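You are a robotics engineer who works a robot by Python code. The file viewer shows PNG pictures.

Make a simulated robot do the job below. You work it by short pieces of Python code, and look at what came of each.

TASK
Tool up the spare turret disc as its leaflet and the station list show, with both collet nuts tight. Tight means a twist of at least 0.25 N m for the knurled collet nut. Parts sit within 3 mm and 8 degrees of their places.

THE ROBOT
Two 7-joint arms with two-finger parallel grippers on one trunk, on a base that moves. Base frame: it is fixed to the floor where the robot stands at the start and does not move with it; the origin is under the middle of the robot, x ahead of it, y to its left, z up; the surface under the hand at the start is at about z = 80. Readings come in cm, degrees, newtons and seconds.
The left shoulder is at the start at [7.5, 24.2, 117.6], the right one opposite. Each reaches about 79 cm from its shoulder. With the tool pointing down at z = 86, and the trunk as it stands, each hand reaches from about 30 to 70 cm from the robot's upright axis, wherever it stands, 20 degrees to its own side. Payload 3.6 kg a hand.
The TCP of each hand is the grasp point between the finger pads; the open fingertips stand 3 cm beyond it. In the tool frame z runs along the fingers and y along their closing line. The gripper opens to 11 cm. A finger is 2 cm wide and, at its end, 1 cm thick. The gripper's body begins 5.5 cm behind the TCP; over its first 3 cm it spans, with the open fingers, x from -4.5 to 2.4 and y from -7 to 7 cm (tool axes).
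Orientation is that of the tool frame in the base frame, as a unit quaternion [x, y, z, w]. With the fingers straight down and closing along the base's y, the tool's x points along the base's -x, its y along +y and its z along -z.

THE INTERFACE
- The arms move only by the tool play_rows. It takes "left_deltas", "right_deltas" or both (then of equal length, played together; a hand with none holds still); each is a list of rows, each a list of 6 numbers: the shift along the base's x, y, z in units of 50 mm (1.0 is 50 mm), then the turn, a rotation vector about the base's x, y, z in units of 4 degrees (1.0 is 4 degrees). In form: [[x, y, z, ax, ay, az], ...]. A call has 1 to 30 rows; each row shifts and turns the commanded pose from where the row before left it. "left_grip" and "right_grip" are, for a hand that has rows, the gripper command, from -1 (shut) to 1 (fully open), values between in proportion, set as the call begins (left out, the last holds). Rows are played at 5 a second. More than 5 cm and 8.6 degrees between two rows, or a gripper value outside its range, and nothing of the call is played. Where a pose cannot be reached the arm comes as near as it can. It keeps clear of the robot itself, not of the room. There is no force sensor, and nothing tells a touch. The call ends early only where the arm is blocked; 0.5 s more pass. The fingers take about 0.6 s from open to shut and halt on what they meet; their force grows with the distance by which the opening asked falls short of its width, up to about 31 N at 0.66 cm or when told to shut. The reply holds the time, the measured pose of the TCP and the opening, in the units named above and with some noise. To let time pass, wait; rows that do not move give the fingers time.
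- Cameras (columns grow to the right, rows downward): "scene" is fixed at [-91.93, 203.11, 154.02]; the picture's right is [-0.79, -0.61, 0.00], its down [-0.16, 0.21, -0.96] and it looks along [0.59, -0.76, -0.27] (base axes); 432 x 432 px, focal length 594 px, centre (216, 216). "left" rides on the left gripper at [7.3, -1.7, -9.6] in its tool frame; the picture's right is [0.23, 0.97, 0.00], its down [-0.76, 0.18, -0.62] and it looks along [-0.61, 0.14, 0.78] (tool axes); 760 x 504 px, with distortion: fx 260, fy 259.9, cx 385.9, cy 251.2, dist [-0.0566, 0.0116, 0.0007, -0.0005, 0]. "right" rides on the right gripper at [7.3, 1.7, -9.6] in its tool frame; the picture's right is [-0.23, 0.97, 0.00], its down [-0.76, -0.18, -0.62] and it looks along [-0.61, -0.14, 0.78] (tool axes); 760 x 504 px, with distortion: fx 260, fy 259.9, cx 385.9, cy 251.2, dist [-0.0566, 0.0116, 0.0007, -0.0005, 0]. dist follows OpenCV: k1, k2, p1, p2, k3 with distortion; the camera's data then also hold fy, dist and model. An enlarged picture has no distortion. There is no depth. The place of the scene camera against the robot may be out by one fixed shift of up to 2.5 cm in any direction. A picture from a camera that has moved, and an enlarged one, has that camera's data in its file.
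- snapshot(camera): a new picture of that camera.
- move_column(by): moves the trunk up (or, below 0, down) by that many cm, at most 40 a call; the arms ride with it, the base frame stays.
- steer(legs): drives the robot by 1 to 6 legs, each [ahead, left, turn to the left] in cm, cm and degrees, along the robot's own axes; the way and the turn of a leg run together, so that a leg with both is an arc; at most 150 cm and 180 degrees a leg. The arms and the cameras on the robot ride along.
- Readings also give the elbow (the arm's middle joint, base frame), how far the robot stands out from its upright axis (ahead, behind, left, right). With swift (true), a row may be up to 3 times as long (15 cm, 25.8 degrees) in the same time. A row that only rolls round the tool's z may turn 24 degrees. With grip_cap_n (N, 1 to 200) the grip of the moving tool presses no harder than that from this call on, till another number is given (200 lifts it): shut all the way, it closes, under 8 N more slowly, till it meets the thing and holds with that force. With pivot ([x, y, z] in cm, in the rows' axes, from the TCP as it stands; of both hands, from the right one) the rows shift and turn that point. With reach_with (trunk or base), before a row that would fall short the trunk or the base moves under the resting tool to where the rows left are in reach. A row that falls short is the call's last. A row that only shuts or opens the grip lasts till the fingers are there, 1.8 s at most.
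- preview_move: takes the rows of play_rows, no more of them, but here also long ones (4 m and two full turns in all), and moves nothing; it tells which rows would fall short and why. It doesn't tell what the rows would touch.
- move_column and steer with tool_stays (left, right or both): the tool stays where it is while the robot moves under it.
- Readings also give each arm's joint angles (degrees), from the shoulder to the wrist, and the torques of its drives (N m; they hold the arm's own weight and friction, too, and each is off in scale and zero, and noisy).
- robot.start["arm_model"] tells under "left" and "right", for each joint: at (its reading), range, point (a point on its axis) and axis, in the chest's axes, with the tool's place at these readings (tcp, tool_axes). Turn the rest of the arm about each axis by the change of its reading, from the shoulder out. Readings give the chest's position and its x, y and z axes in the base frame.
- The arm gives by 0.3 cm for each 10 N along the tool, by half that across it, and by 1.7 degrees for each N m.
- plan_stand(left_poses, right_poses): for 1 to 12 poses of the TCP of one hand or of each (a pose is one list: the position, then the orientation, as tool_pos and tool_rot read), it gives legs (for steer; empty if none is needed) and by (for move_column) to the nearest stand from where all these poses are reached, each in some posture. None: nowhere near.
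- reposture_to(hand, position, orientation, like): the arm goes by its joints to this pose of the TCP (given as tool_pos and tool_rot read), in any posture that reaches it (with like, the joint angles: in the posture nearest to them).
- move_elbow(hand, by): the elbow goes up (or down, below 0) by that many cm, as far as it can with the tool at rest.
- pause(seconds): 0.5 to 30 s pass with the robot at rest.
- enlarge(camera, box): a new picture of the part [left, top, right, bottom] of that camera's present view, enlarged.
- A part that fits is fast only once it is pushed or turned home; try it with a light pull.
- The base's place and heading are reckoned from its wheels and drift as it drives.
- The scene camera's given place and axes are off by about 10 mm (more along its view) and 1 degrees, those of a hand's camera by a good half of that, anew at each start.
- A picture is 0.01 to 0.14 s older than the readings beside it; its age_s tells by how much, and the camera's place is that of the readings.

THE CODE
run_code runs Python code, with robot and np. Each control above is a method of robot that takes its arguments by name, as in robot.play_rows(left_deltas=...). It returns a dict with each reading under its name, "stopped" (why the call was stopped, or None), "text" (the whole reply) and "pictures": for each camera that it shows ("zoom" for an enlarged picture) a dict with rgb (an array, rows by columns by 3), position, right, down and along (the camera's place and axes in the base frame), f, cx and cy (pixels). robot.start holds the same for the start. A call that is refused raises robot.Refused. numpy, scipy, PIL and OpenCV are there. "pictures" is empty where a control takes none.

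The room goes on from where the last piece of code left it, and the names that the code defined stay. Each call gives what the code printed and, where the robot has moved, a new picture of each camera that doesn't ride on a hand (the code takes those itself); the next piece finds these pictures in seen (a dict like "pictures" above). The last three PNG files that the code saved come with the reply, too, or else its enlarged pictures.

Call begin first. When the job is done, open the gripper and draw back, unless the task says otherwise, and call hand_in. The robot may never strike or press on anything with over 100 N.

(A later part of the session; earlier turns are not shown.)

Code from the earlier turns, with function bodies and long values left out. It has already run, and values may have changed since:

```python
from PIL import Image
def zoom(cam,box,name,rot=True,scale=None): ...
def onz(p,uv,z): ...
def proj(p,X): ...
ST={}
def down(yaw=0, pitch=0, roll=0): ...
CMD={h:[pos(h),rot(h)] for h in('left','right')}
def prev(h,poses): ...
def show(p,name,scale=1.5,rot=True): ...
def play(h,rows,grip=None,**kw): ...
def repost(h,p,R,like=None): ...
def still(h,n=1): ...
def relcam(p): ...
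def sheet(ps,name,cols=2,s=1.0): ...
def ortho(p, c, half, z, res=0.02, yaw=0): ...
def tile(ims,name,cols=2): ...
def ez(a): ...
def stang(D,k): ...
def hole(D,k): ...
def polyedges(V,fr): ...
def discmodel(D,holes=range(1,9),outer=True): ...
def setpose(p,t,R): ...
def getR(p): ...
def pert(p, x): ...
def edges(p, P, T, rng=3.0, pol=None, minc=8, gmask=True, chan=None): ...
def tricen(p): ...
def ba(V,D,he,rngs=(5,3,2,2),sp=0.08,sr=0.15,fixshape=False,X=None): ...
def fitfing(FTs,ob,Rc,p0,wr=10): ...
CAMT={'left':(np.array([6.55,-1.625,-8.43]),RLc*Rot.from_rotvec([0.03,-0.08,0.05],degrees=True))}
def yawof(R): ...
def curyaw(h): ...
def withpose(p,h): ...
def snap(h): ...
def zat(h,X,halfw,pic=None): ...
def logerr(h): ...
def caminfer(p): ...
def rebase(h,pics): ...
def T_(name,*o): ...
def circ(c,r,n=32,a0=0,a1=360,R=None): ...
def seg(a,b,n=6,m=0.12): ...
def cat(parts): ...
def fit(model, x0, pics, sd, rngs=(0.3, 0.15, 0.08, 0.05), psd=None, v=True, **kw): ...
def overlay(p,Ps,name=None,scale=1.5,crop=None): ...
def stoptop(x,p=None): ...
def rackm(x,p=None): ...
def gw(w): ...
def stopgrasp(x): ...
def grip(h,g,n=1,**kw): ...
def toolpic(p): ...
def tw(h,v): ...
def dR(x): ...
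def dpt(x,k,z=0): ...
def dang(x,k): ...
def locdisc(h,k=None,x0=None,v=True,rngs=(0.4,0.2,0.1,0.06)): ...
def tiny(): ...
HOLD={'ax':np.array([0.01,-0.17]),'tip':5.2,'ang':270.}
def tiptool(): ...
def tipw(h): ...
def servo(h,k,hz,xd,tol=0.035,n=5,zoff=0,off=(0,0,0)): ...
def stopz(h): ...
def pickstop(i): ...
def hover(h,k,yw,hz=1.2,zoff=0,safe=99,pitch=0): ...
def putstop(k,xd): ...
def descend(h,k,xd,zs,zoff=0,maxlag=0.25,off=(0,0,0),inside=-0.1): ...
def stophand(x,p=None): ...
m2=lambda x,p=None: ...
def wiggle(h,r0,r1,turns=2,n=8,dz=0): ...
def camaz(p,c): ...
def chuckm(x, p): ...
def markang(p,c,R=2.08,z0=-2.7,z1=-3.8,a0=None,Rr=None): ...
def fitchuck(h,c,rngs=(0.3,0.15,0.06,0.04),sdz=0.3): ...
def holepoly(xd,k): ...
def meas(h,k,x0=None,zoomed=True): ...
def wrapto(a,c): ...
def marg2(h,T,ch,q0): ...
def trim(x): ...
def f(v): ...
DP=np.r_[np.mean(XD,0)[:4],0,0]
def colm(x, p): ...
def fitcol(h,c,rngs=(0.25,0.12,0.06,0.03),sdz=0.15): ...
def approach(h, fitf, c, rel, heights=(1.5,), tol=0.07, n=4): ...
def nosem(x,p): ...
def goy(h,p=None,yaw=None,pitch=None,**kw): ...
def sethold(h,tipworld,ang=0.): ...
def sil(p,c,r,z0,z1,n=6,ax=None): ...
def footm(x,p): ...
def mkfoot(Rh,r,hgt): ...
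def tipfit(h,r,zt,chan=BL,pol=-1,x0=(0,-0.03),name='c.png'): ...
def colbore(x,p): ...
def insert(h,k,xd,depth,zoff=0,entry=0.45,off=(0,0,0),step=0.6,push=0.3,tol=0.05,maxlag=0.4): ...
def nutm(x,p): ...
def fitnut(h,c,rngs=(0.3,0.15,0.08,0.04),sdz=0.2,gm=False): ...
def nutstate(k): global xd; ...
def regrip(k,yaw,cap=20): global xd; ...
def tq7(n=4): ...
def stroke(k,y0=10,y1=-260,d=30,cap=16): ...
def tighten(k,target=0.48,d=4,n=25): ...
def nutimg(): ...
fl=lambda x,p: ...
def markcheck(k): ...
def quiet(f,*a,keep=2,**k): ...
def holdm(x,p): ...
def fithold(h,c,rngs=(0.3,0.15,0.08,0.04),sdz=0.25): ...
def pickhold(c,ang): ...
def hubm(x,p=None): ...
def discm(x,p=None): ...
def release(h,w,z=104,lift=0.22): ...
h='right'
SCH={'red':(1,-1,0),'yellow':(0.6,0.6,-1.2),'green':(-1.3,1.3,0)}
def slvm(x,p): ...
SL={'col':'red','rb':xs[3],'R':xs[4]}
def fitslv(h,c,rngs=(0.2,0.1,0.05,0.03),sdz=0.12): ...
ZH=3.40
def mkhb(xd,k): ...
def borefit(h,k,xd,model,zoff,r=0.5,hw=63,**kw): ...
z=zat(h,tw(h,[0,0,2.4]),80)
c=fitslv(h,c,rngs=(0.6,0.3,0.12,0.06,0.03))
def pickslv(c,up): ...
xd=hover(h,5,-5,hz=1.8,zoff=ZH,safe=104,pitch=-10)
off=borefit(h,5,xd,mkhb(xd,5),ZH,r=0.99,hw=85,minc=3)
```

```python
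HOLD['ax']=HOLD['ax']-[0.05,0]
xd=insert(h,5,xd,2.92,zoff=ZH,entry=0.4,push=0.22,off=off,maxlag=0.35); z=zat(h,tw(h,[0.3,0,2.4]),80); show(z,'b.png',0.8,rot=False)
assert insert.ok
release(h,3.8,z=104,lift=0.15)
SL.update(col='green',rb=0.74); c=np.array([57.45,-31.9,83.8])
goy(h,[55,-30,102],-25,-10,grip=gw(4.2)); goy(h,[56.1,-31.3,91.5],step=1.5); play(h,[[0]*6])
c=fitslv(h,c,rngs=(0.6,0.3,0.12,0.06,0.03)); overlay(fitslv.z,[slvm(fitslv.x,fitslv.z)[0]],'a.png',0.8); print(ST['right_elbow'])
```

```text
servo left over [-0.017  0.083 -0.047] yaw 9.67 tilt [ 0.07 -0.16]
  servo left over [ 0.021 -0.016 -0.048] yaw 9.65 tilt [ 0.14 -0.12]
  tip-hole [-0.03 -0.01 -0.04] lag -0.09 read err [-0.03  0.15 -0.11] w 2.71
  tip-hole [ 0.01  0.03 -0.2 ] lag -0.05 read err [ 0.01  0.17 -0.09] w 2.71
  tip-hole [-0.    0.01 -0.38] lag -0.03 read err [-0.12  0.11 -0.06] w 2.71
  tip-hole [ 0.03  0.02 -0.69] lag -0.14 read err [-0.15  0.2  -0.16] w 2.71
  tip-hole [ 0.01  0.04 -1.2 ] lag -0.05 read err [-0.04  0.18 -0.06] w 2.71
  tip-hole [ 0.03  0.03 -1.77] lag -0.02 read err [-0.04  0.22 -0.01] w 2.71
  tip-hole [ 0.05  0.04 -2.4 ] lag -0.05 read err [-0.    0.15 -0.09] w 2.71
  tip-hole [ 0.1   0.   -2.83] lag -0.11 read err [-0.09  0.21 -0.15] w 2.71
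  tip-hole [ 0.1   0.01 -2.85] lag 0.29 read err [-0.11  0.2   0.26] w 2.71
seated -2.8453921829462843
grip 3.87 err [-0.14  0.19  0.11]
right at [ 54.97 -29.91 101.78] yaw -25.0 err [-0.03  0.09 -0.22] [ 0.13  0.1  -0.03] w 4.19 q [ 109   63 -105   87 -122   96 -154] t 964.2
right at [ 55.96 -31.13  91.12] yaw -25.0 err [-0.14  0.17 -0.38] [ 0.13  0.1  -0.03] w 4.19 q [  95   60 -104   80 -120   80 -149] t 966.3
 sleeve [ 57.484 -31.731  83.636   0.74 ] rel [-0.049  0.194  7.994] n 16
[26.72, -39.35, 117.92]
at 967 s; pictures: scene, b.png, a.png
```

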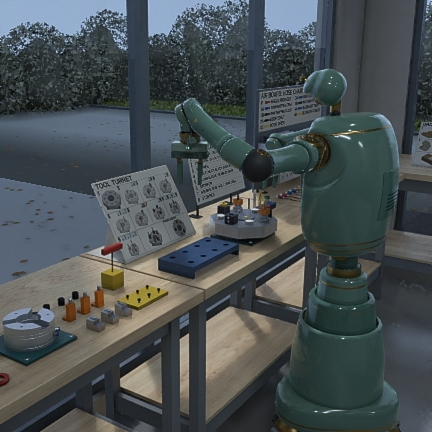

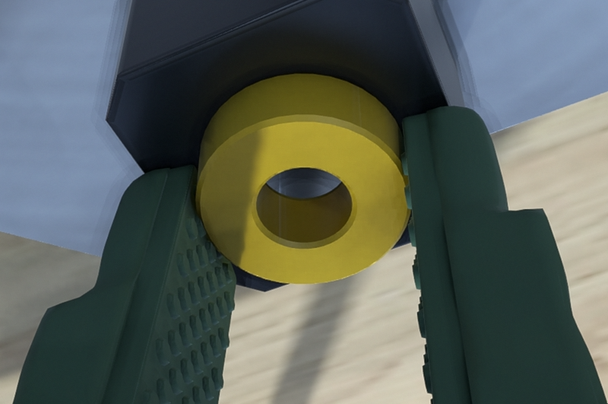

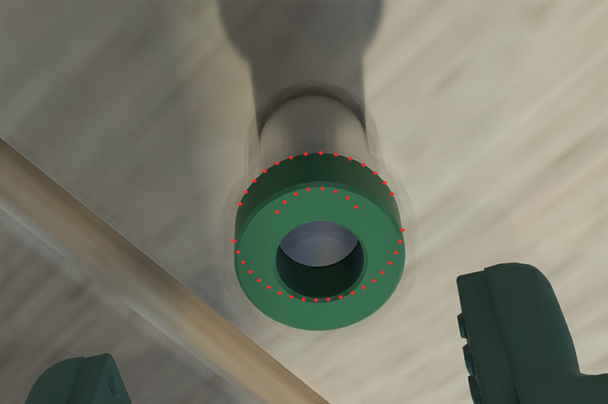

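```python
c=onz(fitslv.z,np.array([321,261])/0.8,83.95); print(c)
c=fitslv(h,c,rngs=(0.12,0.06,0.03)); assert fit.obs[0][2].sum()>30
pickslv(c,[56,-30,105])
goy(h,[42,8,105],0,v=False)
xd=hover(h,7,25,hz=1.8,zoff=ZH,safe=105,pitch=-10); print(ST['right_elbow'],ST['right_joint angles'])
off=borefit(h,7,xd,mkhb(xd,7),ZH,r=0.99,hw=85,minc=3)
```

```text
[ 57.806 -31.933  83.95 ]
 sleeve [ 57.753 -31.923  84.059   0.744] rel [-0.442  0.134  7.634] n 42
 sleeve [ 57.717 -31.903  84.056   0.745] rel [ 0.824 -0.027  4.708] n 41
 sleeve [ 57.712 -31.962  83.964   0.746] rel [ 0.554 -0.085  3.526] n 42
 sleeve [ 57.779 -31.927  84.05    0.748] rel [0.29  0.03  2.173] n 42
grip 3.19 err [-0.13  0.07 -0.15]
grip 2.8 err [-0.13  0.06 -0.24]
grip 2.76 err [-0.17  0.13 -0.27]
 sleeve [ 57.704 -31.942  84.054   0.749] rel [ 0.349 -0.016  2.159] n 40
right at [ 56.15 -29.82 104.71] yaw -25.0 err [ 0.15  0.18 -0.29] [ 0.18  0.33 -0.03] w 2.76 q [ 112   60 -104   84 -122  101 -158] t 974.6
 sleeve [ 56.022 -30.028 102.812   0.749] rel [ 0.349 -0.016  2.16 ] n 40
hold [ 1.026 -0.016  6.001]
right at [ 37.51  24.87 104.66] yaw 25.0 err [-0.03  0.11 -0.34] [-0.23  0.08 -0.09] w 2.76 q [ 109   -8  -93   85 -119  100 -137] t 980.4
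fit [38.258 15.415 87.467  4.652  0.488 -0.152] sd [0.003 0.002 0.005 0.019 0.031 0.048] rms 1.09 n [(202, 274), (82, 274)]
hole-tip [-0.078 -0.167 -1.707]
[36.06, -4.96, 121.46] [102.5, -8.9, -98.2, 85.5, -122.9, 94.6, -132.8]
fit [37.515 24.615 90.943] sd [0.003 0.002] rms 0.86 n [(36, 36)]
bore off [0.016 0.023 0.   ]
at 982 s; pictures: scene, c.png, b.png, a.png
```

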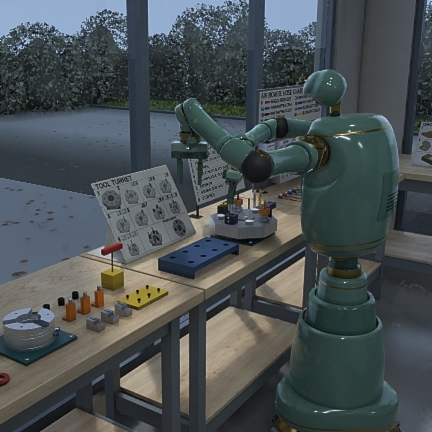

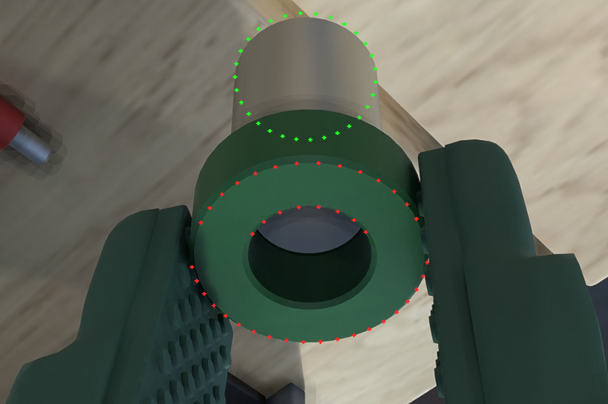

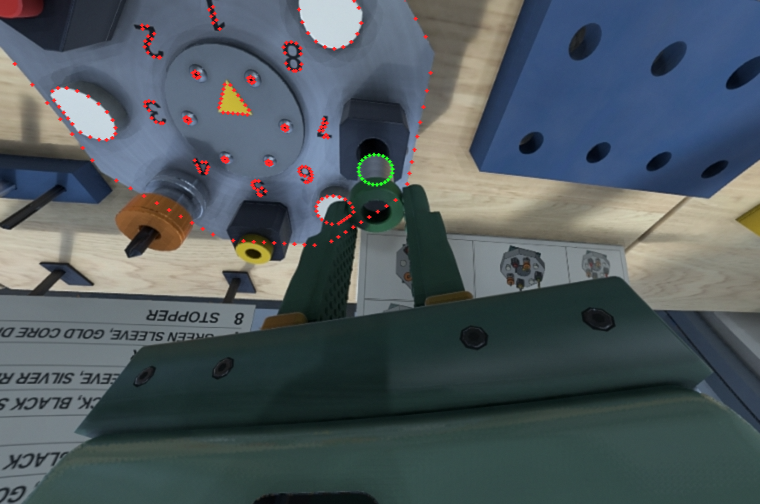

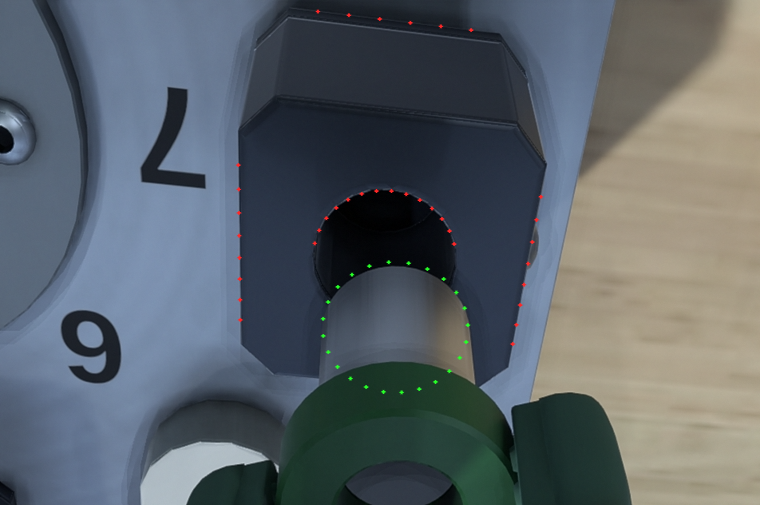

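```python
sethold(h,tipw(h)+[0,0,0.08])
xd=insert(h,7,xd,2.82,zoff=ZH,entry=0.4,push=0.25,off=off,maxlag=0.35); z=zat(h,tw(h,[0.3,0,2.4]),80); show(z,'b.png',0.8,rot=False)
assert insert.ok
release(h,3.8,z=105,lift=0.15)
TP=[];TQ=[]
for p,y in(([49,-11,103],-15),([51,-9,101],-85),([51,-7,98],-85)):
    goy(h,p,y,0,grip=gw(2.6)); play(h,[[0]*6]); TP.append(zat(h,[51.2,-11.5,86],150))
rebase(h,TP); sheet(TP,'a.png')
```

```text
hold [ 1.012 -0.016  5.922]
  servo left over [ 0.053  0.124 -0.031] yaw 69.63 tilt [ 0.41 -0.13]
  servo left over [-0.057  0.041 -0.074] yaw 69.63 tilt [ 0.48 -0.24]
  servo left over [-0.019 -0.067  0.023] yaw 69.65 tilt [ 0.48 -0.19]
  tip-hole [-0.05 -0.06  0.02] lag -0.03 read err [-0.1   0.1  -0.04] w 2.76
  tip-hole [ 0.02 -0.01 -0.25] lag -0.10 read err [-0.01  0.1  -0.11] w 2.76
  tip-hole [ 0.02 -0.01 -0.44] lag -0.09 read err [-0.12  0.22 -0.12] w 2.76
  tip-hole [ 0.04  0.02 -0.96] lag -0.01 read err [-0.04  0.04 -0.12] w 2.76
  tip-hole [ 0.03  0.03 -1.59] lag -0.04 read err [-0.09  0.05 -0.12] w 2.76
  tip-hole [ 0.02  0.05 -2.17] lag -0.02 read err [-0.02  0.04 -0.26] w 2.76
  tip-hole [ 0.04 -0.   -2.73] lag -0.11 read err [-0.03  0.07 -0.11] w 2.76
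  tip-hole [ 0.04 -0.   -2.75] lag 0.32 read err [-0.04  0.07  0.32] w 2.76
seated -2.7512181015204504
grip 3.84 err [-0.02  0.11  0.17]
right at [ 49.26 -11.2  102.81] yaw -15.0 err [ 0.26 -0.2  -0.19] [0.  0.  0.3] w 2.64 q [ 110   47 -101  101 -115  104 -140] t 996.0
right at [ 50.91  -8.95 100.87] yaw -85.0 err [-0.09  0.05 -0.13] [ 0.16  0.01 -0.13] w 2.64 q [ 100   42  -92   95 -124  108  -72] t 998.5
right at [50.9  -6.98 97.8 ] yaw -85.0 err [-0.1   0.02 -0.2 ] [ 0.17 -0.15  0.11] w 2.64 q [  96   39  -92   94 -125  105  -68] t 999.7
rebase [ 0.037 -0.126 -0.225 -0.087  0.014 -0.072] sd [0.171 0.118 0.053 0.102 0.103 0.065]
at 1000 s; pictures: scene, b.png, a.png
```

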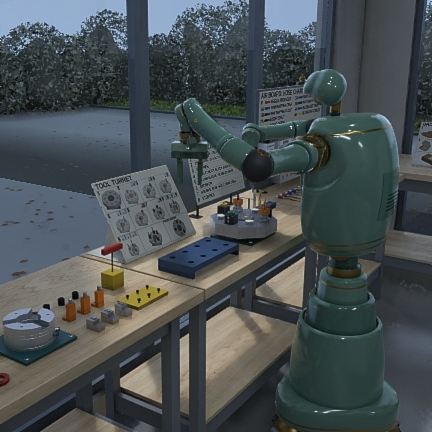

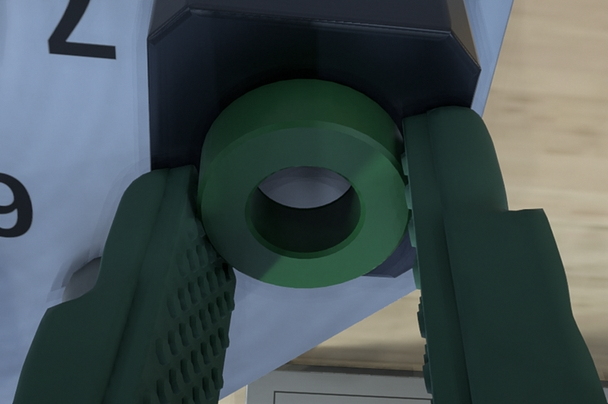

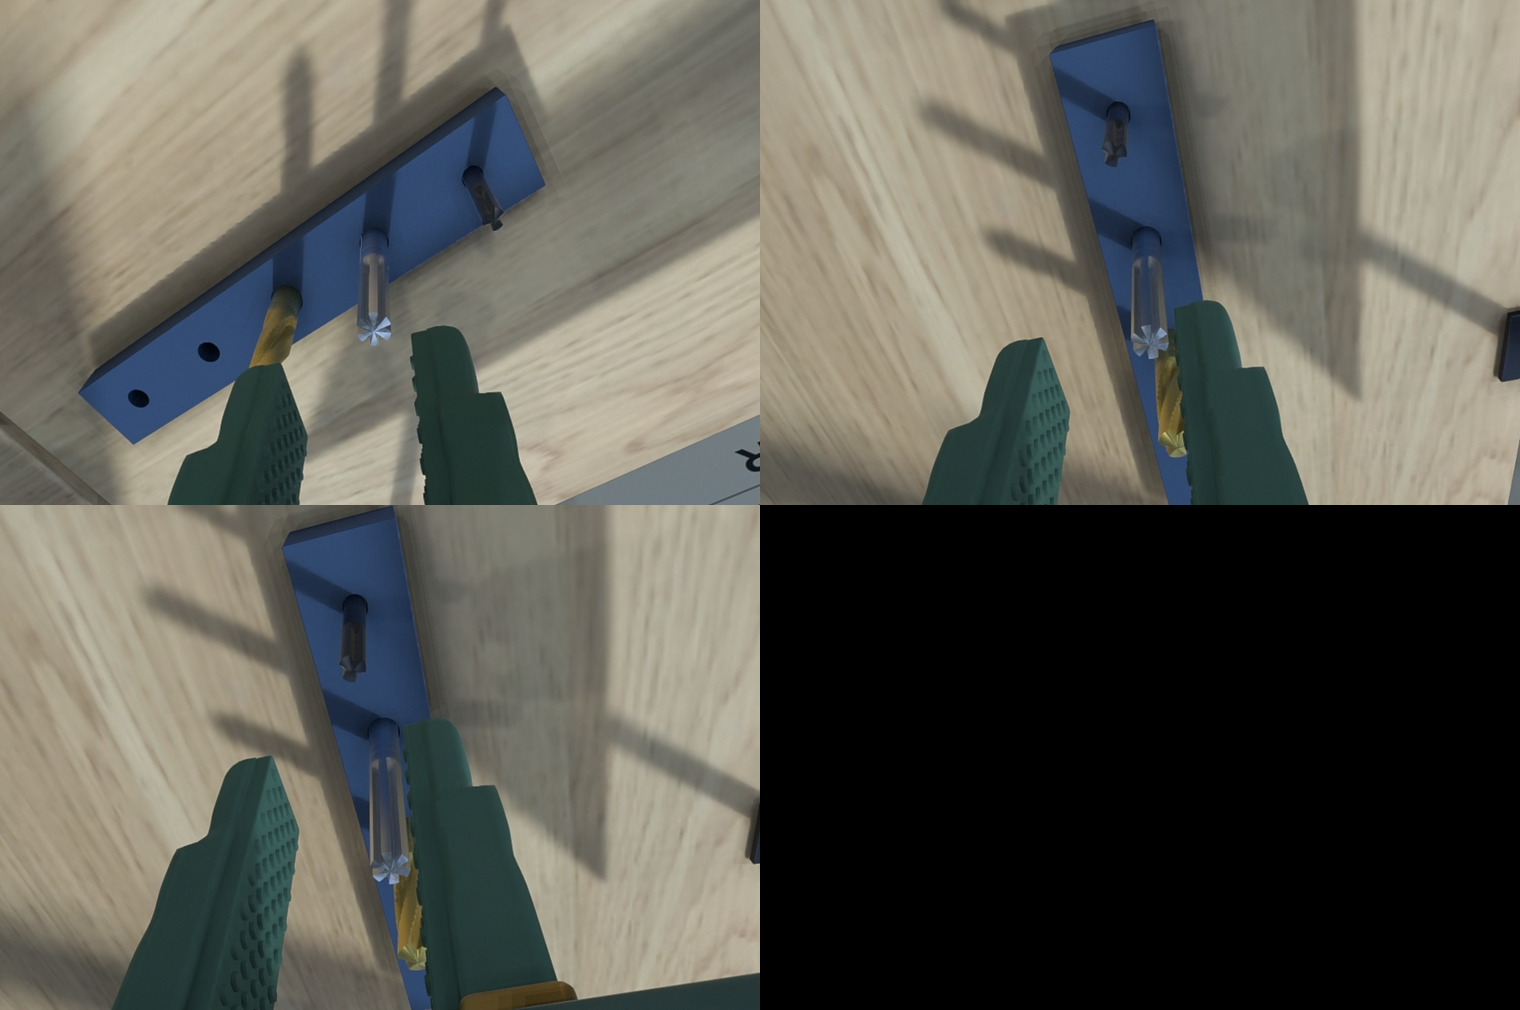

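```python
S=TP
at=T_('tap apex',(0,(493,217)),(1,(353,153)),(2,(352,163))); ft=T_('tap foot',(0,(473,177)),(1,(358,113)),(2,(355,103)))
ar=T_('reamer apex',(0,(374,332)),(1,(390,344)),(2,(391,364))); fr=T_('reamer foot',(0,(374,243)),(1,(387,241)),(2,(384,229)))
ac=T_('core apex',(1,(415,446)),(2,(416,455))); fc=onz(TP[0],(287,301),82.45); print(fc)
ff=mkfoot(0.76,0.7,7.95); c=np.array([fc[0],fc[1],90.4])
goy(h,[c[0],c[1],99],-85,grip=gw(3.0)); goy(h,[c[0],c[1],95],v=False); c=ff(h,c,rngs=(0.4,0.25,0.12,0.06,0.03))
overlay(ff.z,[ff.m,c[None]],'a.png',1);
```

```text
tap apex [50.987 -6.993 88.382] [3.6 2.2 2. ]
tap foot [51.016 -6.956 82.417] [2.7 1.1 2. ]
reamer apex [ 51.433 -11.992  91.651] [1.6 1.2 0.8]
reamer foot [ 51.429 -11.985  82.448] [2.6 1.2 1.9]
core apex [ 51.764 -16.92   90.718] [0.4 0.4]
[ 51.746 -16.883  82.45 ]
right at [ 51.74 -16.79  98.96] yaw -85.0 err [-0.01  0.09 -0.04] [ 0.17 -0.15  0.11] w 3.02 q [  98   52  -94   94 -123  105  -81] t 1001.3
 tool [ 51.731 -17.056  90.4  ] rel [-0.17 -0.03  4.6 ] n 20
at 1002 s; pictures: scene, a.png
```

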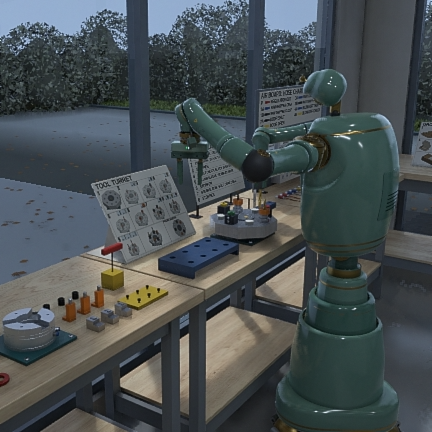

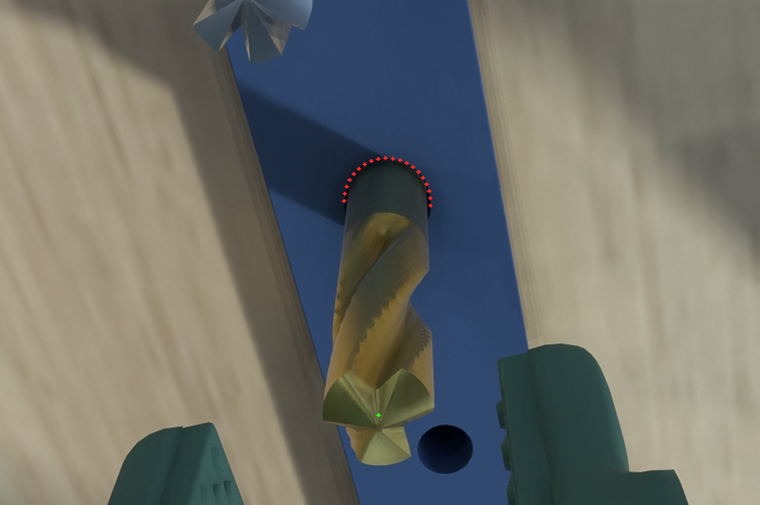

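```python
def picktool(c,relz,w,ztop):
    c=approach(h,ff,c,np.array([0,-0.03,relz]),heights=(3.5,1.5))
    grip(h,gw(w+0.5),n=2); grip(h,-1,grip_cap_n=5); grip(h,-1,n=2,grip_cap_n=200); zg=CMD[h][0][2]
    goy(h,CMD[h][0]+[0,0,3],step=0.6,v=False); goy(h,CMD[h][0]*[1,1,0]+[0,0,ztop]); return zg-80.5
zt=picktool(c,-0.7,1.4,108)
goy(h,[46,0,108],-20,v=False)
tipfit(h,0.7,zt)
ZS=ZH+0.95
def mkslvb(rb):
    def m(x,p):
        c=np.array(x[:3]); a=camaz(p,c)
        return cat([circ(c-[0,0,0.02],rb,10,a-65,a+65)+(-1,),circ(c-[0,0,0.05],1.394,6,a+88,a+125)+(1,),circ(c-[0,0,0.05],1.394,6,a-125,a-88)+(1,),circ(c,1.344,12,a-65,a+65)+(1,),circ(c-[0,0,0.92],1.394,12,a-60,a+60)+(1,)])
    return m
xd=hover(h,7,20,hz=1.8,zoff=ZS,safe=108); print(ST['right_elbow'],ST['right_joint angles'])
off=borefit(h,7,xd,mkslvb(0.748),ZS,r=0.7,chan=SCH['green'],gmask=False,minc=3)
u,v=proj(seen['scene'],dpt(DP,7,6)); zoom('scene',[int(u)-16,int(v)-20,int(u)+16,int(v)+12],'b.png',rot=False,scale=1.2);
```

```text
tool [ 51.911 -17.076  90.4  ] rel [-0.036  0.147  2.8  ] n 20
 tool [ 51.855 -16.884  90.4  ] rel [ 0.197 -0.069  0.8  ] n 20
 tool [ 51.868 -16.881  90.4  ] rel [ 0.002 -0.016 -0.7  ] n 20
grip 1.93 err [0.01 0.07 0.25]
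grip 1.37 err [-0.02  0.07  0.2 ]
grip 1.31 err [-0.07  0.1   0.14]
right at [ 51.76 -16.59 108.01] yaw -85.0 err [-0.12  0.29  0.01] [-0.09  0.24  0.11] w 1.3 q [ 110   50  -94   92 -121  117  -87] t 1010.5
fit [45.993  0.004 98.8  ] sd [0.003 0.003] rms 0.74 n [(20, 24)]
hold [0.008 0.002 9.2  ]
right at [ 37.57  25.09 108.12] yaw 20.0 err [-0.02  0.33  0.12] [ 0.13 -0.09  0.04] w 1.3 q [ 112  -12  -92   74 -110  108 -145] t 1015.6
fit [38.226 15.376 87.139  4.588  0.335 -0.107] sd [0.003 0.002 0.007 0.019 0.044 0.065] rms 1.02 n [(220, 274), (123, 274)]
hole-tip [-0.098 -0.201 -2.059]
[35.32, -3.6, 123.86] [106.9, -11.2, -95.4, 75.8, -111.9, 103.1, -140.7]
fit [37.519 24.62  91.541] sd [0.003 0.003] rms 1.18 n [(40, 46)]
bore off [0.04  0.061 0.   ]
at 1017 s; pictures: scene, c.png, a.png, b.png
```

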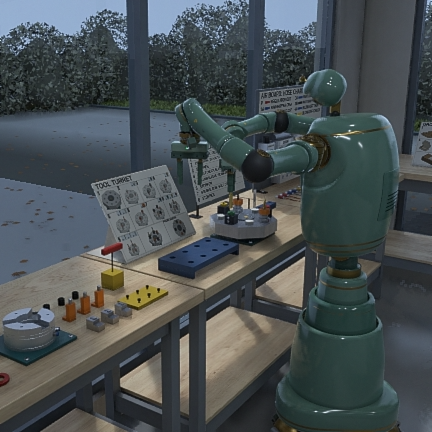

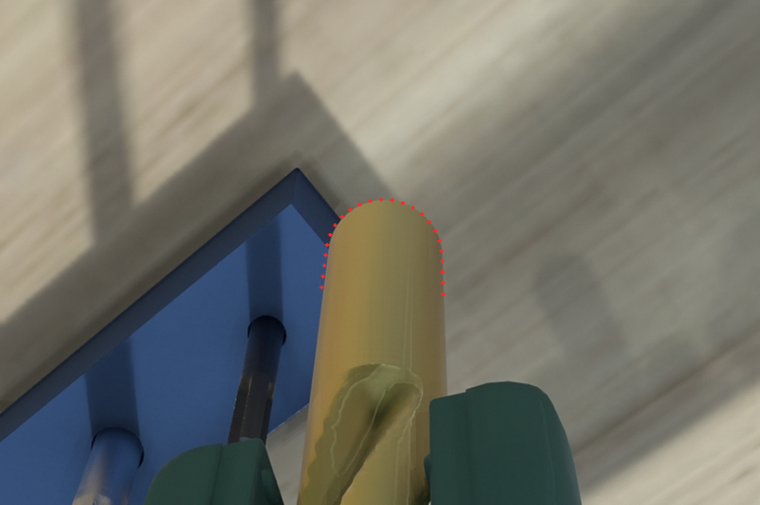

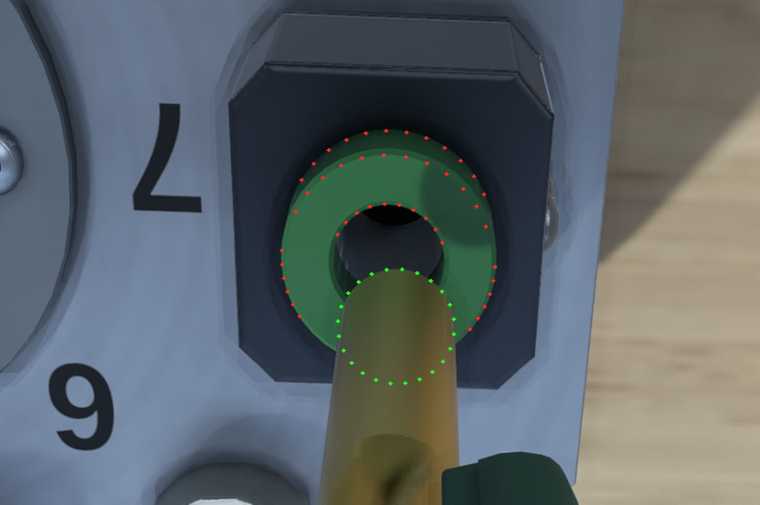

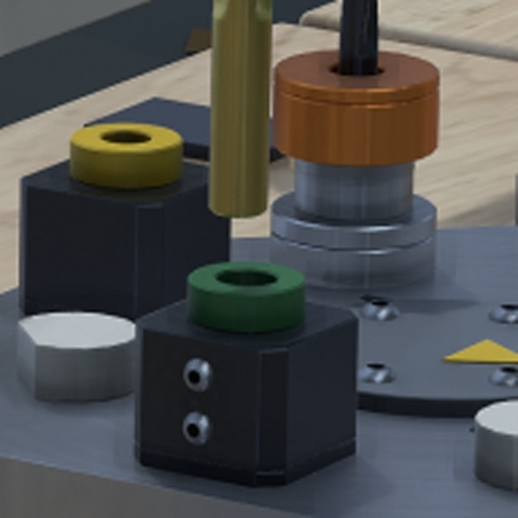

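```python
t0=tiptool(); o=CAMT[h][0]; t1=o+(t0-o)*(9.47-o[2])/(t0[2]-o[2]); HOLD.update(ax=t1[:2],tip=t1[2]); print(t1)
xd=insert(h,7,xd,5.2,zoff=ZS,entry=0.4,push=0.0,off=off,step=0.35,maxlag=0.22,tol=0.04)
zoom('scene',[int(u)-16,int(v)-20,int(u)+16,int(v)+12],'b.png',rot=False,scale=1.2);
```

```text
[-0.089 -0.028  9.47 ]
  servo left over [0.002 0.02  0.018] yaw 74.55 tilt [ 0.3  -0.03]
  tip-hole [0.04 0.01 0.12] lag 0.07 read err [0.07 0.26 0.26] w 1.3
  tip-hole [ 0.02 -0.01 -0.1 ] lag 0.05 read err [0.01 0.24 0.14] w 1.3
  tip-hole [ 0.02  0.   -0.29] lag 0.06 read err [-0.09  0.23  0.22] w 1.3
  tip-hole [-0.01 -0.01 -0.52] lag 0.03 read err [-0.05  0.13  0.21] w 1.3
  tip-hole [ 0.02  0.   -0.83] lag 0.07 read err [0.03 0.23 0.19] w 1.3
  tip-hole [ 0.01 -0.03 -1.14] lag 0.11 read err [0.01 0.15 0.3 ] w 1.3
  tip-hole [ 0.03 -0.03 -1.46] lag 0.14 read err [-0.06  0.28  0.42] w 1.3
  tip-hole [ 0.03 -0.   -1.8 ] lag 0.15 read err [-0.02  0.21  0.25] w 1.3
  tip-hole [ 0.03  0.02 -2.21] lag 0.09 read err [0.14 0.27 0.22] w 1.3
  tip-hole [ 0.02  0.02 -2.51] lag 0.14 read err [0.03 0.35 0.22] w 1.3
  tip-hole [ 0.05 -0.04 -2.95] lag 0.05 read err [-0.01  0.12  0.12] w 1.3
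  tip-hole [ 0.01 -0.06 -3.37] lag -0.02 read err [-0.03  0.23  0.09] w 1.3
  tip-hole [-0.02 -0.08 -3.67] lag 0.03 read err [-0.14 -0.03  0.17] w 1.3
  tip-hole [ 0.03 -0.04 -3.84] lag 0.21 read err [0.05 0.22 0.38] w 1.3
  tip-hole [ 0.02 -0.04 -3.83] lag 0.57 read err [0.03 0.22 0.73] w 1.3
stopped at -3.8275859821223577
at 1026 s; pictures: scene, b.png
```

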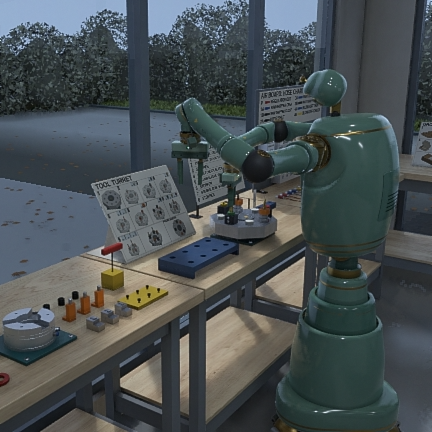

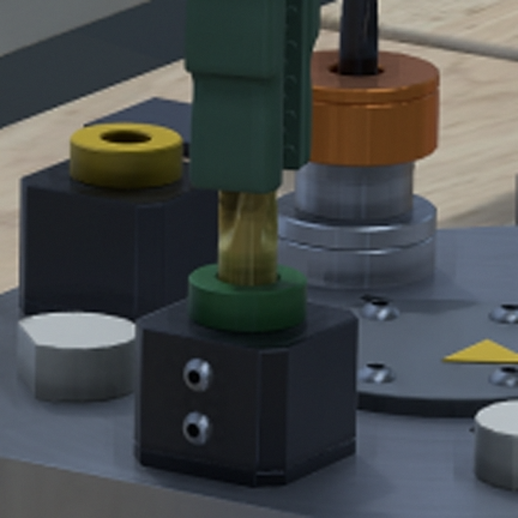

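```python
release(h,3.0,z=106,lift=0.5)
PS=[]
for p,y in(([44,2,106],-40),([51.43,-11.98,101],-85),([51.43,-11.98,96.5],-85)):
    goy(h,p,y,0,grip=gw(2.8),v=False); play(h,[[0]*6]); PS.append(snap(h))
rebase(h,PS)
ff=mkfoot(0.66,0.6,9.2); c=ff(h,np.array([51.43,-11.98,91.65]),rngs=(0.4,0.25,0.12,0.06,0.03)); overlay(ff.z,[ff.m,c[None]],'b.png',0.8)
assert np.linalg.norm(c[:2]-[51.43,-11.98])<0.4
zt=picktool(c,-1.6,1.2,109)
goy(h,[49,0,109],-10,v=False)
tipfit(h,0.6,zt+0.1,chan=None,pol=0)
xd=hover(h,5,-10,hz=1.8,zoff=ZS,safe=109); print(ST['right_elbow'],ST['right_joint angles'])
off=borefit(h,5,xd,mkslvb(0.648),ZS,r=0.6,chan=SCH['yellow'],gmask=False,minc=3)
u,v=proj(seen['scene'],dpt(DP,5,6)); zoom('scene',[int(u)-16,int(v)-20,int(u)+16,int(v)+12],'b.png',rot=False,scale=1.2);
```

```text
grip 3.02 err [-0.01  0.27  0.2 ]
rebase [-0.036  0.105  0.325 -0.077  0.061 -0.006] sd [0.052 0.071 0.103 0.168 0.129 0.053]
 tool [ 51.311 -11.913  91.65 ] rel [-0.036 -0.093  5.175] n 20
 tool [ 51.388 -11.949  91.65 ] rel [-0.046  0.039  1.9  ] n 19
 tool [ 51.412 -11.899  91.65 ] rel [ 0.046 -0.004 -0.1  ] n 20
 tool [ 51.374 -11.996  91.65 ] rel [-0.093 -0.077 -1.6  ] n 20
grip 1.74 err [ 0.02  0.14 -0.14]
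grip 1.17 err [-0.    0.1  -0.18]
grip 1.12 err [ 0.02  0.11 -0.18]
right at [ 51.36 -11.82 109.05] yaw -85.0 err [-0.08  0.07  0.05] [-0.01  0.32  0.02] w 1.12 q [ 111   45  -93   92 -120  118  -82] t 1042.7
fit [49.071 -0.035 99.35 ] sd [0.003 0.002] rms 0.23 n [(22, 24)]
hold [-0.076 -0.022  9.65 ]
right at [ 47.4   16.48 108.85] yaw -10.0 err [-0.04  0.17 -0.15] [-0.12 -0.1  -0.1 ] w 1.12 q [ 112    1  -94   70 -111  111 -132] t 1047.1
fit [38.073 15.547 87.2    4.593  0.292  0.012] sd [0.002 0.003 0.01  0.025 0.07  0.069] rms 1.05 n [(146, 274), (74, 274)]
hole-tip [-0.227 -0.009 -2.048]
[37.53, -10.98, 123.03] [105.7, 1.8, -94.9, 72.5, -115.4, 106.8, -128.5]
fit [47.353 16.252 91.552] sd [0.003 0.003] rms 1.26 n [(41, 46)]
bore off [ 0.07  -0.012  0.   ]
at 1048 s; pictures: scene, c.png, a.png, b.png
```

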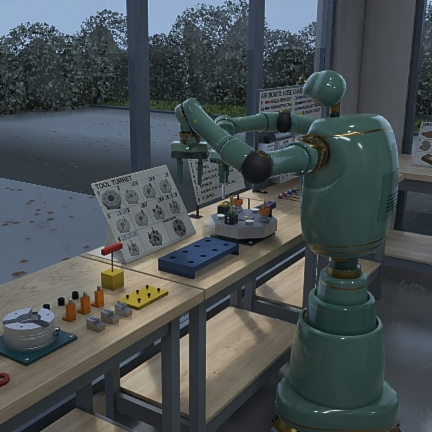

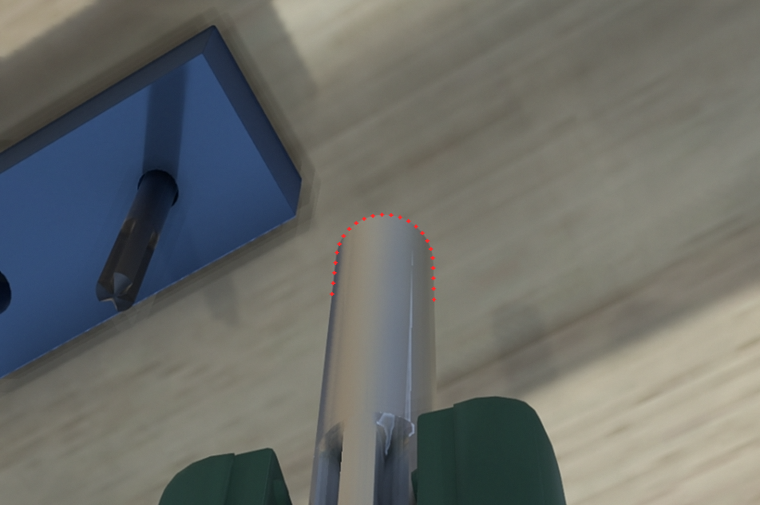

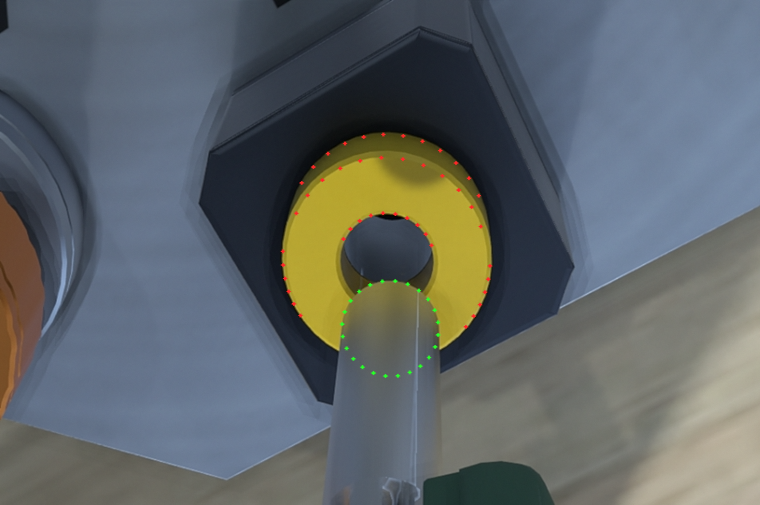

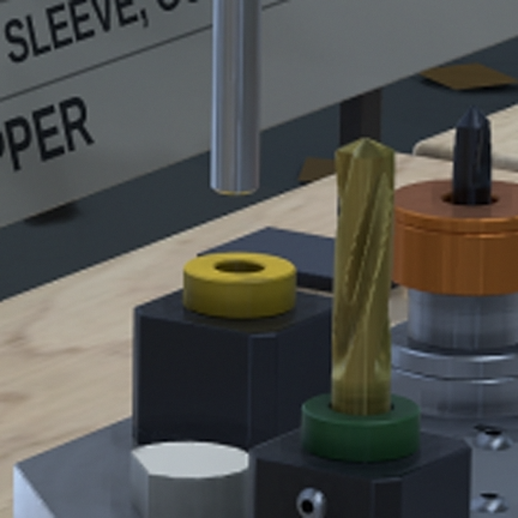

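```python
xd=insert(h,5,xd,3.83,zoff=ZS,entry=0.4,push=0.3,off=off,step=0.5,maxlag=0.3,tol=0.04)
assert insert.ok
release(h,2.8,z=107,lift=0.25)
goy(h,[50,2,107],-40,v=False); goy(h,[51,-6.97,100],-85,grip=gw(2.4),v=False); goy(h,[51,-6.97,94]); play(h,[[0]*6])
ff=mkfoot(0.46,0.4,5.95); c=ff(h,np.array([51.0,-6.97,88.4]),rngs=(0.4,0.25,0.12,0.06,0.03)); overlay(ff.z,[ff.m,c[None]],'a.png',0.8);
```

```text
servo left over [-0.063  0.011  0.133] yaw 14.59 tilt [ 0.3  -0.05]
  servo left over [-0.034  0.042  0.006] yaw 14.59 tilt [0.33 0.07]
  servo left over [-0.021 -0.053 -0.011] yaw 14.63 tilt [0.32 0.02]
  tip-hole [0.   0.04 0.01] lag -0.04 read err [ 0.19  0.2  -0.17] w 1.12
  tip-hole [ 0.02 -0.04 -0.17] lag -0.02 read err [ 0.13  0.16 -0.02] w 1.12
  tip-hole [ 0.02 -0.03 -0.34] lag 0.01 read err [ 0.13 -0.03  0.03] w 1.12
  tip-hole [-0.03 -0.04 -0.59] lag -0.04 read err [0.12 0.21 0.02] w 1.12
  tip-hole [-0.07 -0.05 -1.04] lag 0.01 read err [ 0.11  0.1  -0.08] w 1.12
  tip-hole [-0.1  -0.02 -1.63] lag -0.08 read err [ 0.01  0.2  -0.1 ] w 1.12
  tip-hole [-0.05  0.01 -2.06] lag -0.01 read err [0.08 0.15 0.04] w 1.12
  tip-hole [-0.03 -0.06 -2.67] lag -0.12 read err [ 0.18  0.16 -0.14] w 1.12
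  tip-hole [-0.04  0.03 -3.08] lag -0.03 read err [0.14 0.22 0.05] w 1.12
  tip-hole [-0.08  0.01 -3.58] lag -0.03 read err [ 0.12  0.09 -0.06] w 1.12
  tip-hole [-0.1  -0.01 -3.65] lag -0.02 read err [ 0.15  0.24 -0.05] w 1.12
  tip-hole [-0.06  0.02 -3.91] lag 0.22 read err [0.11 0.11 0.18] w 1.12
seated -3.9069082320006885
grip 2.82 err [ 0.06  0.26 -0.17]
right at [51.22 -6.9  93.96] yaw -85.0 err [ 0.22  0.07 -0.04] [ 0.06  0.41 -0.06] w 2.42 q [  90   38  -91   92 -128  103  -68] t 1064.8
 tool [50.863 -7.014 88.4  ] rel [-0.032 -0.14   5.6  ] n 20
at 1065 s; pictures: scene, a.png
```

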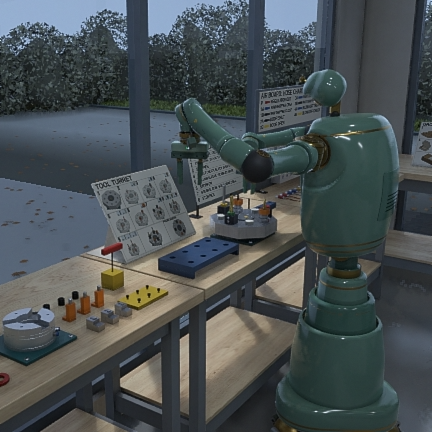

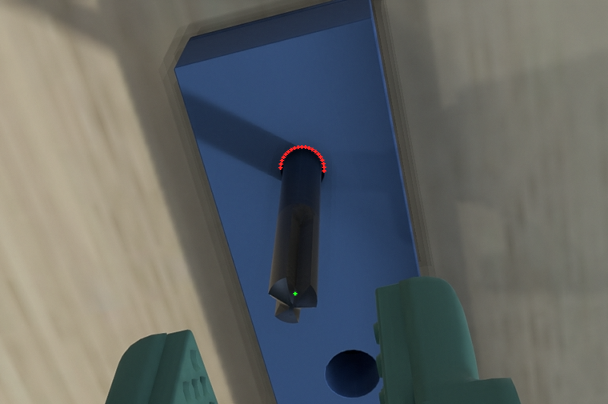

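```python
zt=picktool(c,0.0,0.8,108)
goy(h,[42,-3,108],-130,v=False)
tipfit(h,0.4,zt+0.1,chan=None,pol=-1)
xd=hover(h,2,-130,hz=1.8,zoff=ZS,safe=108); print(ST['right_elbow'],ST['right_joint angles'])
off=borefit(h,2,xd,mkslvb(0.44),ZS,r=0.4,chan=SCH['red'],gmask=False,minc=3)
u,v=proj(seen['scene'],dpt(DP,2,6)); zoom('scene',[int(u)-16,int(v)-20,int(u)+16,int(v)+12],'b.png',rot=False,scale=1.2);
```

```text
tool [50.888 -6.966 88.4  ] rel [ 0.045 -0.001  3.5  ] n 20
 tool [50.825 -6.991 88.4  ] rel [-0.019 -0.096  1.5  ] n 20
 tool [50.842 -6.946 88.4  ] rel [ 0.044 -0.009 -0.   ] n 20
grip 1.3 err [ 0.18 -0.03 -0.22]
grip 0.72 err [ 0.11 -0.   -0.17]
grip 0.72 err [ 0.11 -0.   -0.17]
right at [ 50.69  -6.81 107.97] yaw -85.0 err [-0.16  0.18 -0.03] [ 0.15  0.17 -0.06] w 0.72 q [ 108   39  -90   93 -121  117  -74] t 1072.8
fit [ 41.972  -3.    100.   ] sd [0.003 0.002] rms 0.08 n [(24, 24)]
hold [-0.018 -0.022  8.   ]
right at [ 32.53   8.66 107.78] yaw -130.0 err [ 0.2   0.13 -0.22] [ 0.   -0.    0.16] w 0.72 q [  98   17  -75  118 -130  129   10] t 1076.3
fit [38.17  15.63  87.412  4.398  0.024 -0.131] sd [0.003 0.003 0.011 0.025 0.06  0.079] rms 1.08 n [(148, 274), (69, 274)]
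hole-tip [-0.15   0.088 -1.854]
[37.54, -19.36, 116.01] [91.0, 18.2, -80.8, 120.0, -135.1, 123.3, 13.4]
fit [32.15   8.56  91.746] sd [0.003 0.003] rms 1.26 n [(40, 46)]
bore off [ 0.001 -0.055  0.   ]
at 1078 s; pictures: scene, c.png, a.png, b.png
```

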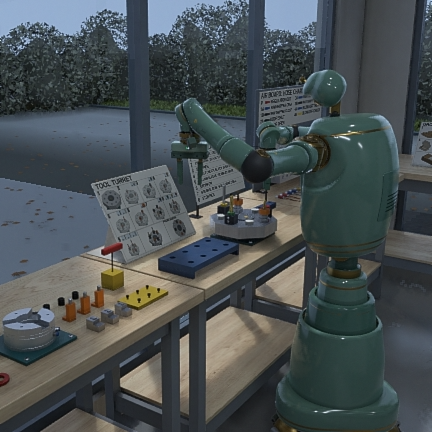

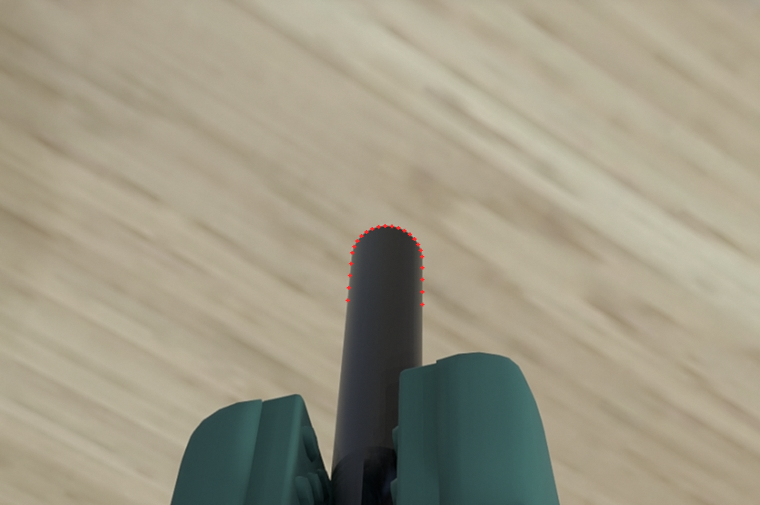

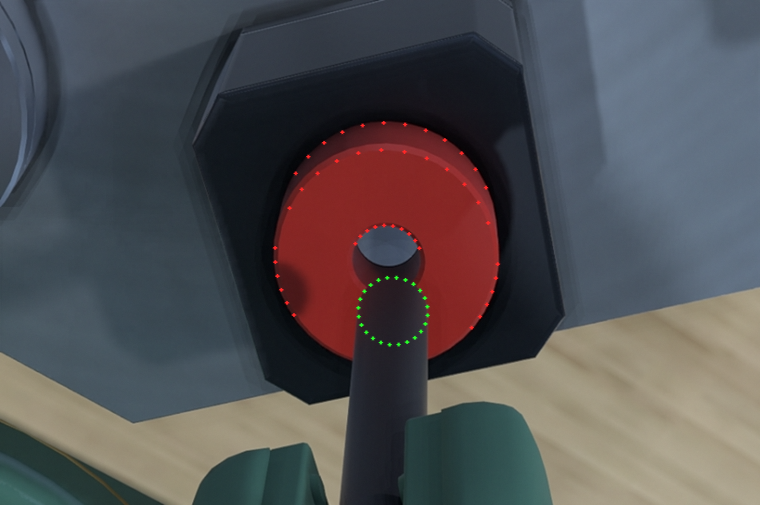

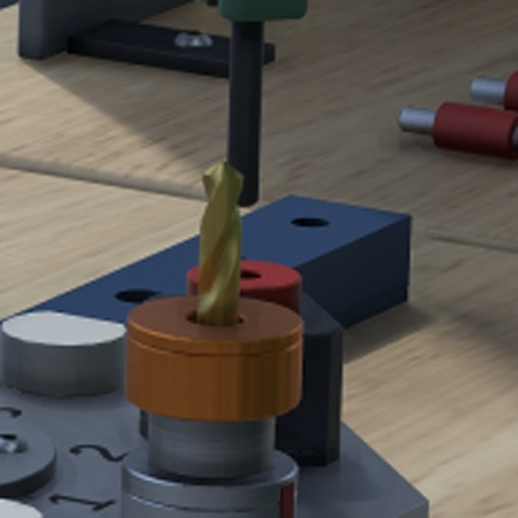

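```python
xd=insert(h,2,xd,3.87,zoff=ZS,entry=0.4,push=0.3,off=off,step=0.5,maxlag=0.3,tol=0.04)
assert insert.ok
release(h,2.4,z=110,lift=0.25)
goy(h,[34,12,113],-5,25,grip=1); play(h,[[0]*6])
F1=snap(h); xq,_=locdisc(h); z=zat(h,dpt(xq,1)*0+xq[:3]+[0,0,3],165)
Image.fromarray(ortho(z,xq[:2],15.5,xq[2]+3,0.034,yaw=xq[3])).save('a.png')
zoom('scene',[208,186,280,250],'b.png',rot=False,scale=2.4);
```

```text
servo left over [-0.255 -0.036  0.087] yaw -0.58 tilt [ 0.03 -0.15]
  servo left over [ 0.014  0.024 -0.075] yaw -0.56 tilt [-0.01 -0.08]
  tip-hole [-0.09  0.04  0.08] lag 0.03 read err [0.02 0.04 0.01] w 0.72
  tip-hole [-0.04  0.02 -0.15] lag 0.00 read err [ 0.13  0.06 -0.09] w 0.72
  tip-hole [-0.07 -0.01 -0.32] lag 0.03 read err [0.06 0.06 0.04] w 0.72
  tip-hole [-0.03  0.02 -0.56] lag -0.01 read err [ 0.08  0.04 -0.07] w 0.72
  tip-hole [-0.03  0.02 -1.08] lag -0.03 read err [ 0.16  0.14 -0.06] w 0.72
  tip-hole [ 0.02 -0.02 -1.54] lag 0.01 read err [ 0.16  0.16 -0.17] w 0.72
  tip-hole [ 0.03 -0.   -2.02] lag 0.03 read err [ 0.18  0.07 -0.12] w 0.72
  tip-hole [ 0.    0.06 -2.6 ] lag -0.05 read err [ 0.29  0.07 -0.2 ] w 0.72
  tip-hole [ 0.02  0.05 -3.04] lag 0.01 read err [ 0.28  0.14 -0.11] w 0.72
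  tip-hole [-0.04  0.02 -3.64] lag -0.09 read err [ 0.18  0.05 -0.22] w 0.72
  tip-hole [-0.01  0.03 -3.69] lag -0.02 read err [ 0.2   0.06 -0.15] w 0.72
  tip-hole [-0.05  0.03 -3.91] lag 0.26 read err [0.15 0.04 0.14] w 0.72
seated -3.9102088310404213
grip 2.4 err [ 0.14  0.02 -0.15]
right at [ 34.2   12.23 112.95] yaw -5.0 err [ 0.2   0.23 -0.05] [-0.23  0.1   0.24] w 10.99 q [ 107   12  -82   92  -98  122 -127] t 1093.0
fit [38.018 15.52  87.359  4.425  0.45  -0.003] sd [0.005 0.005 0.018 0.048 0.138 0.148] rms 0.63 n [(247, 274)]
at 1093 s; pictures: scene, a.png, b.png
```

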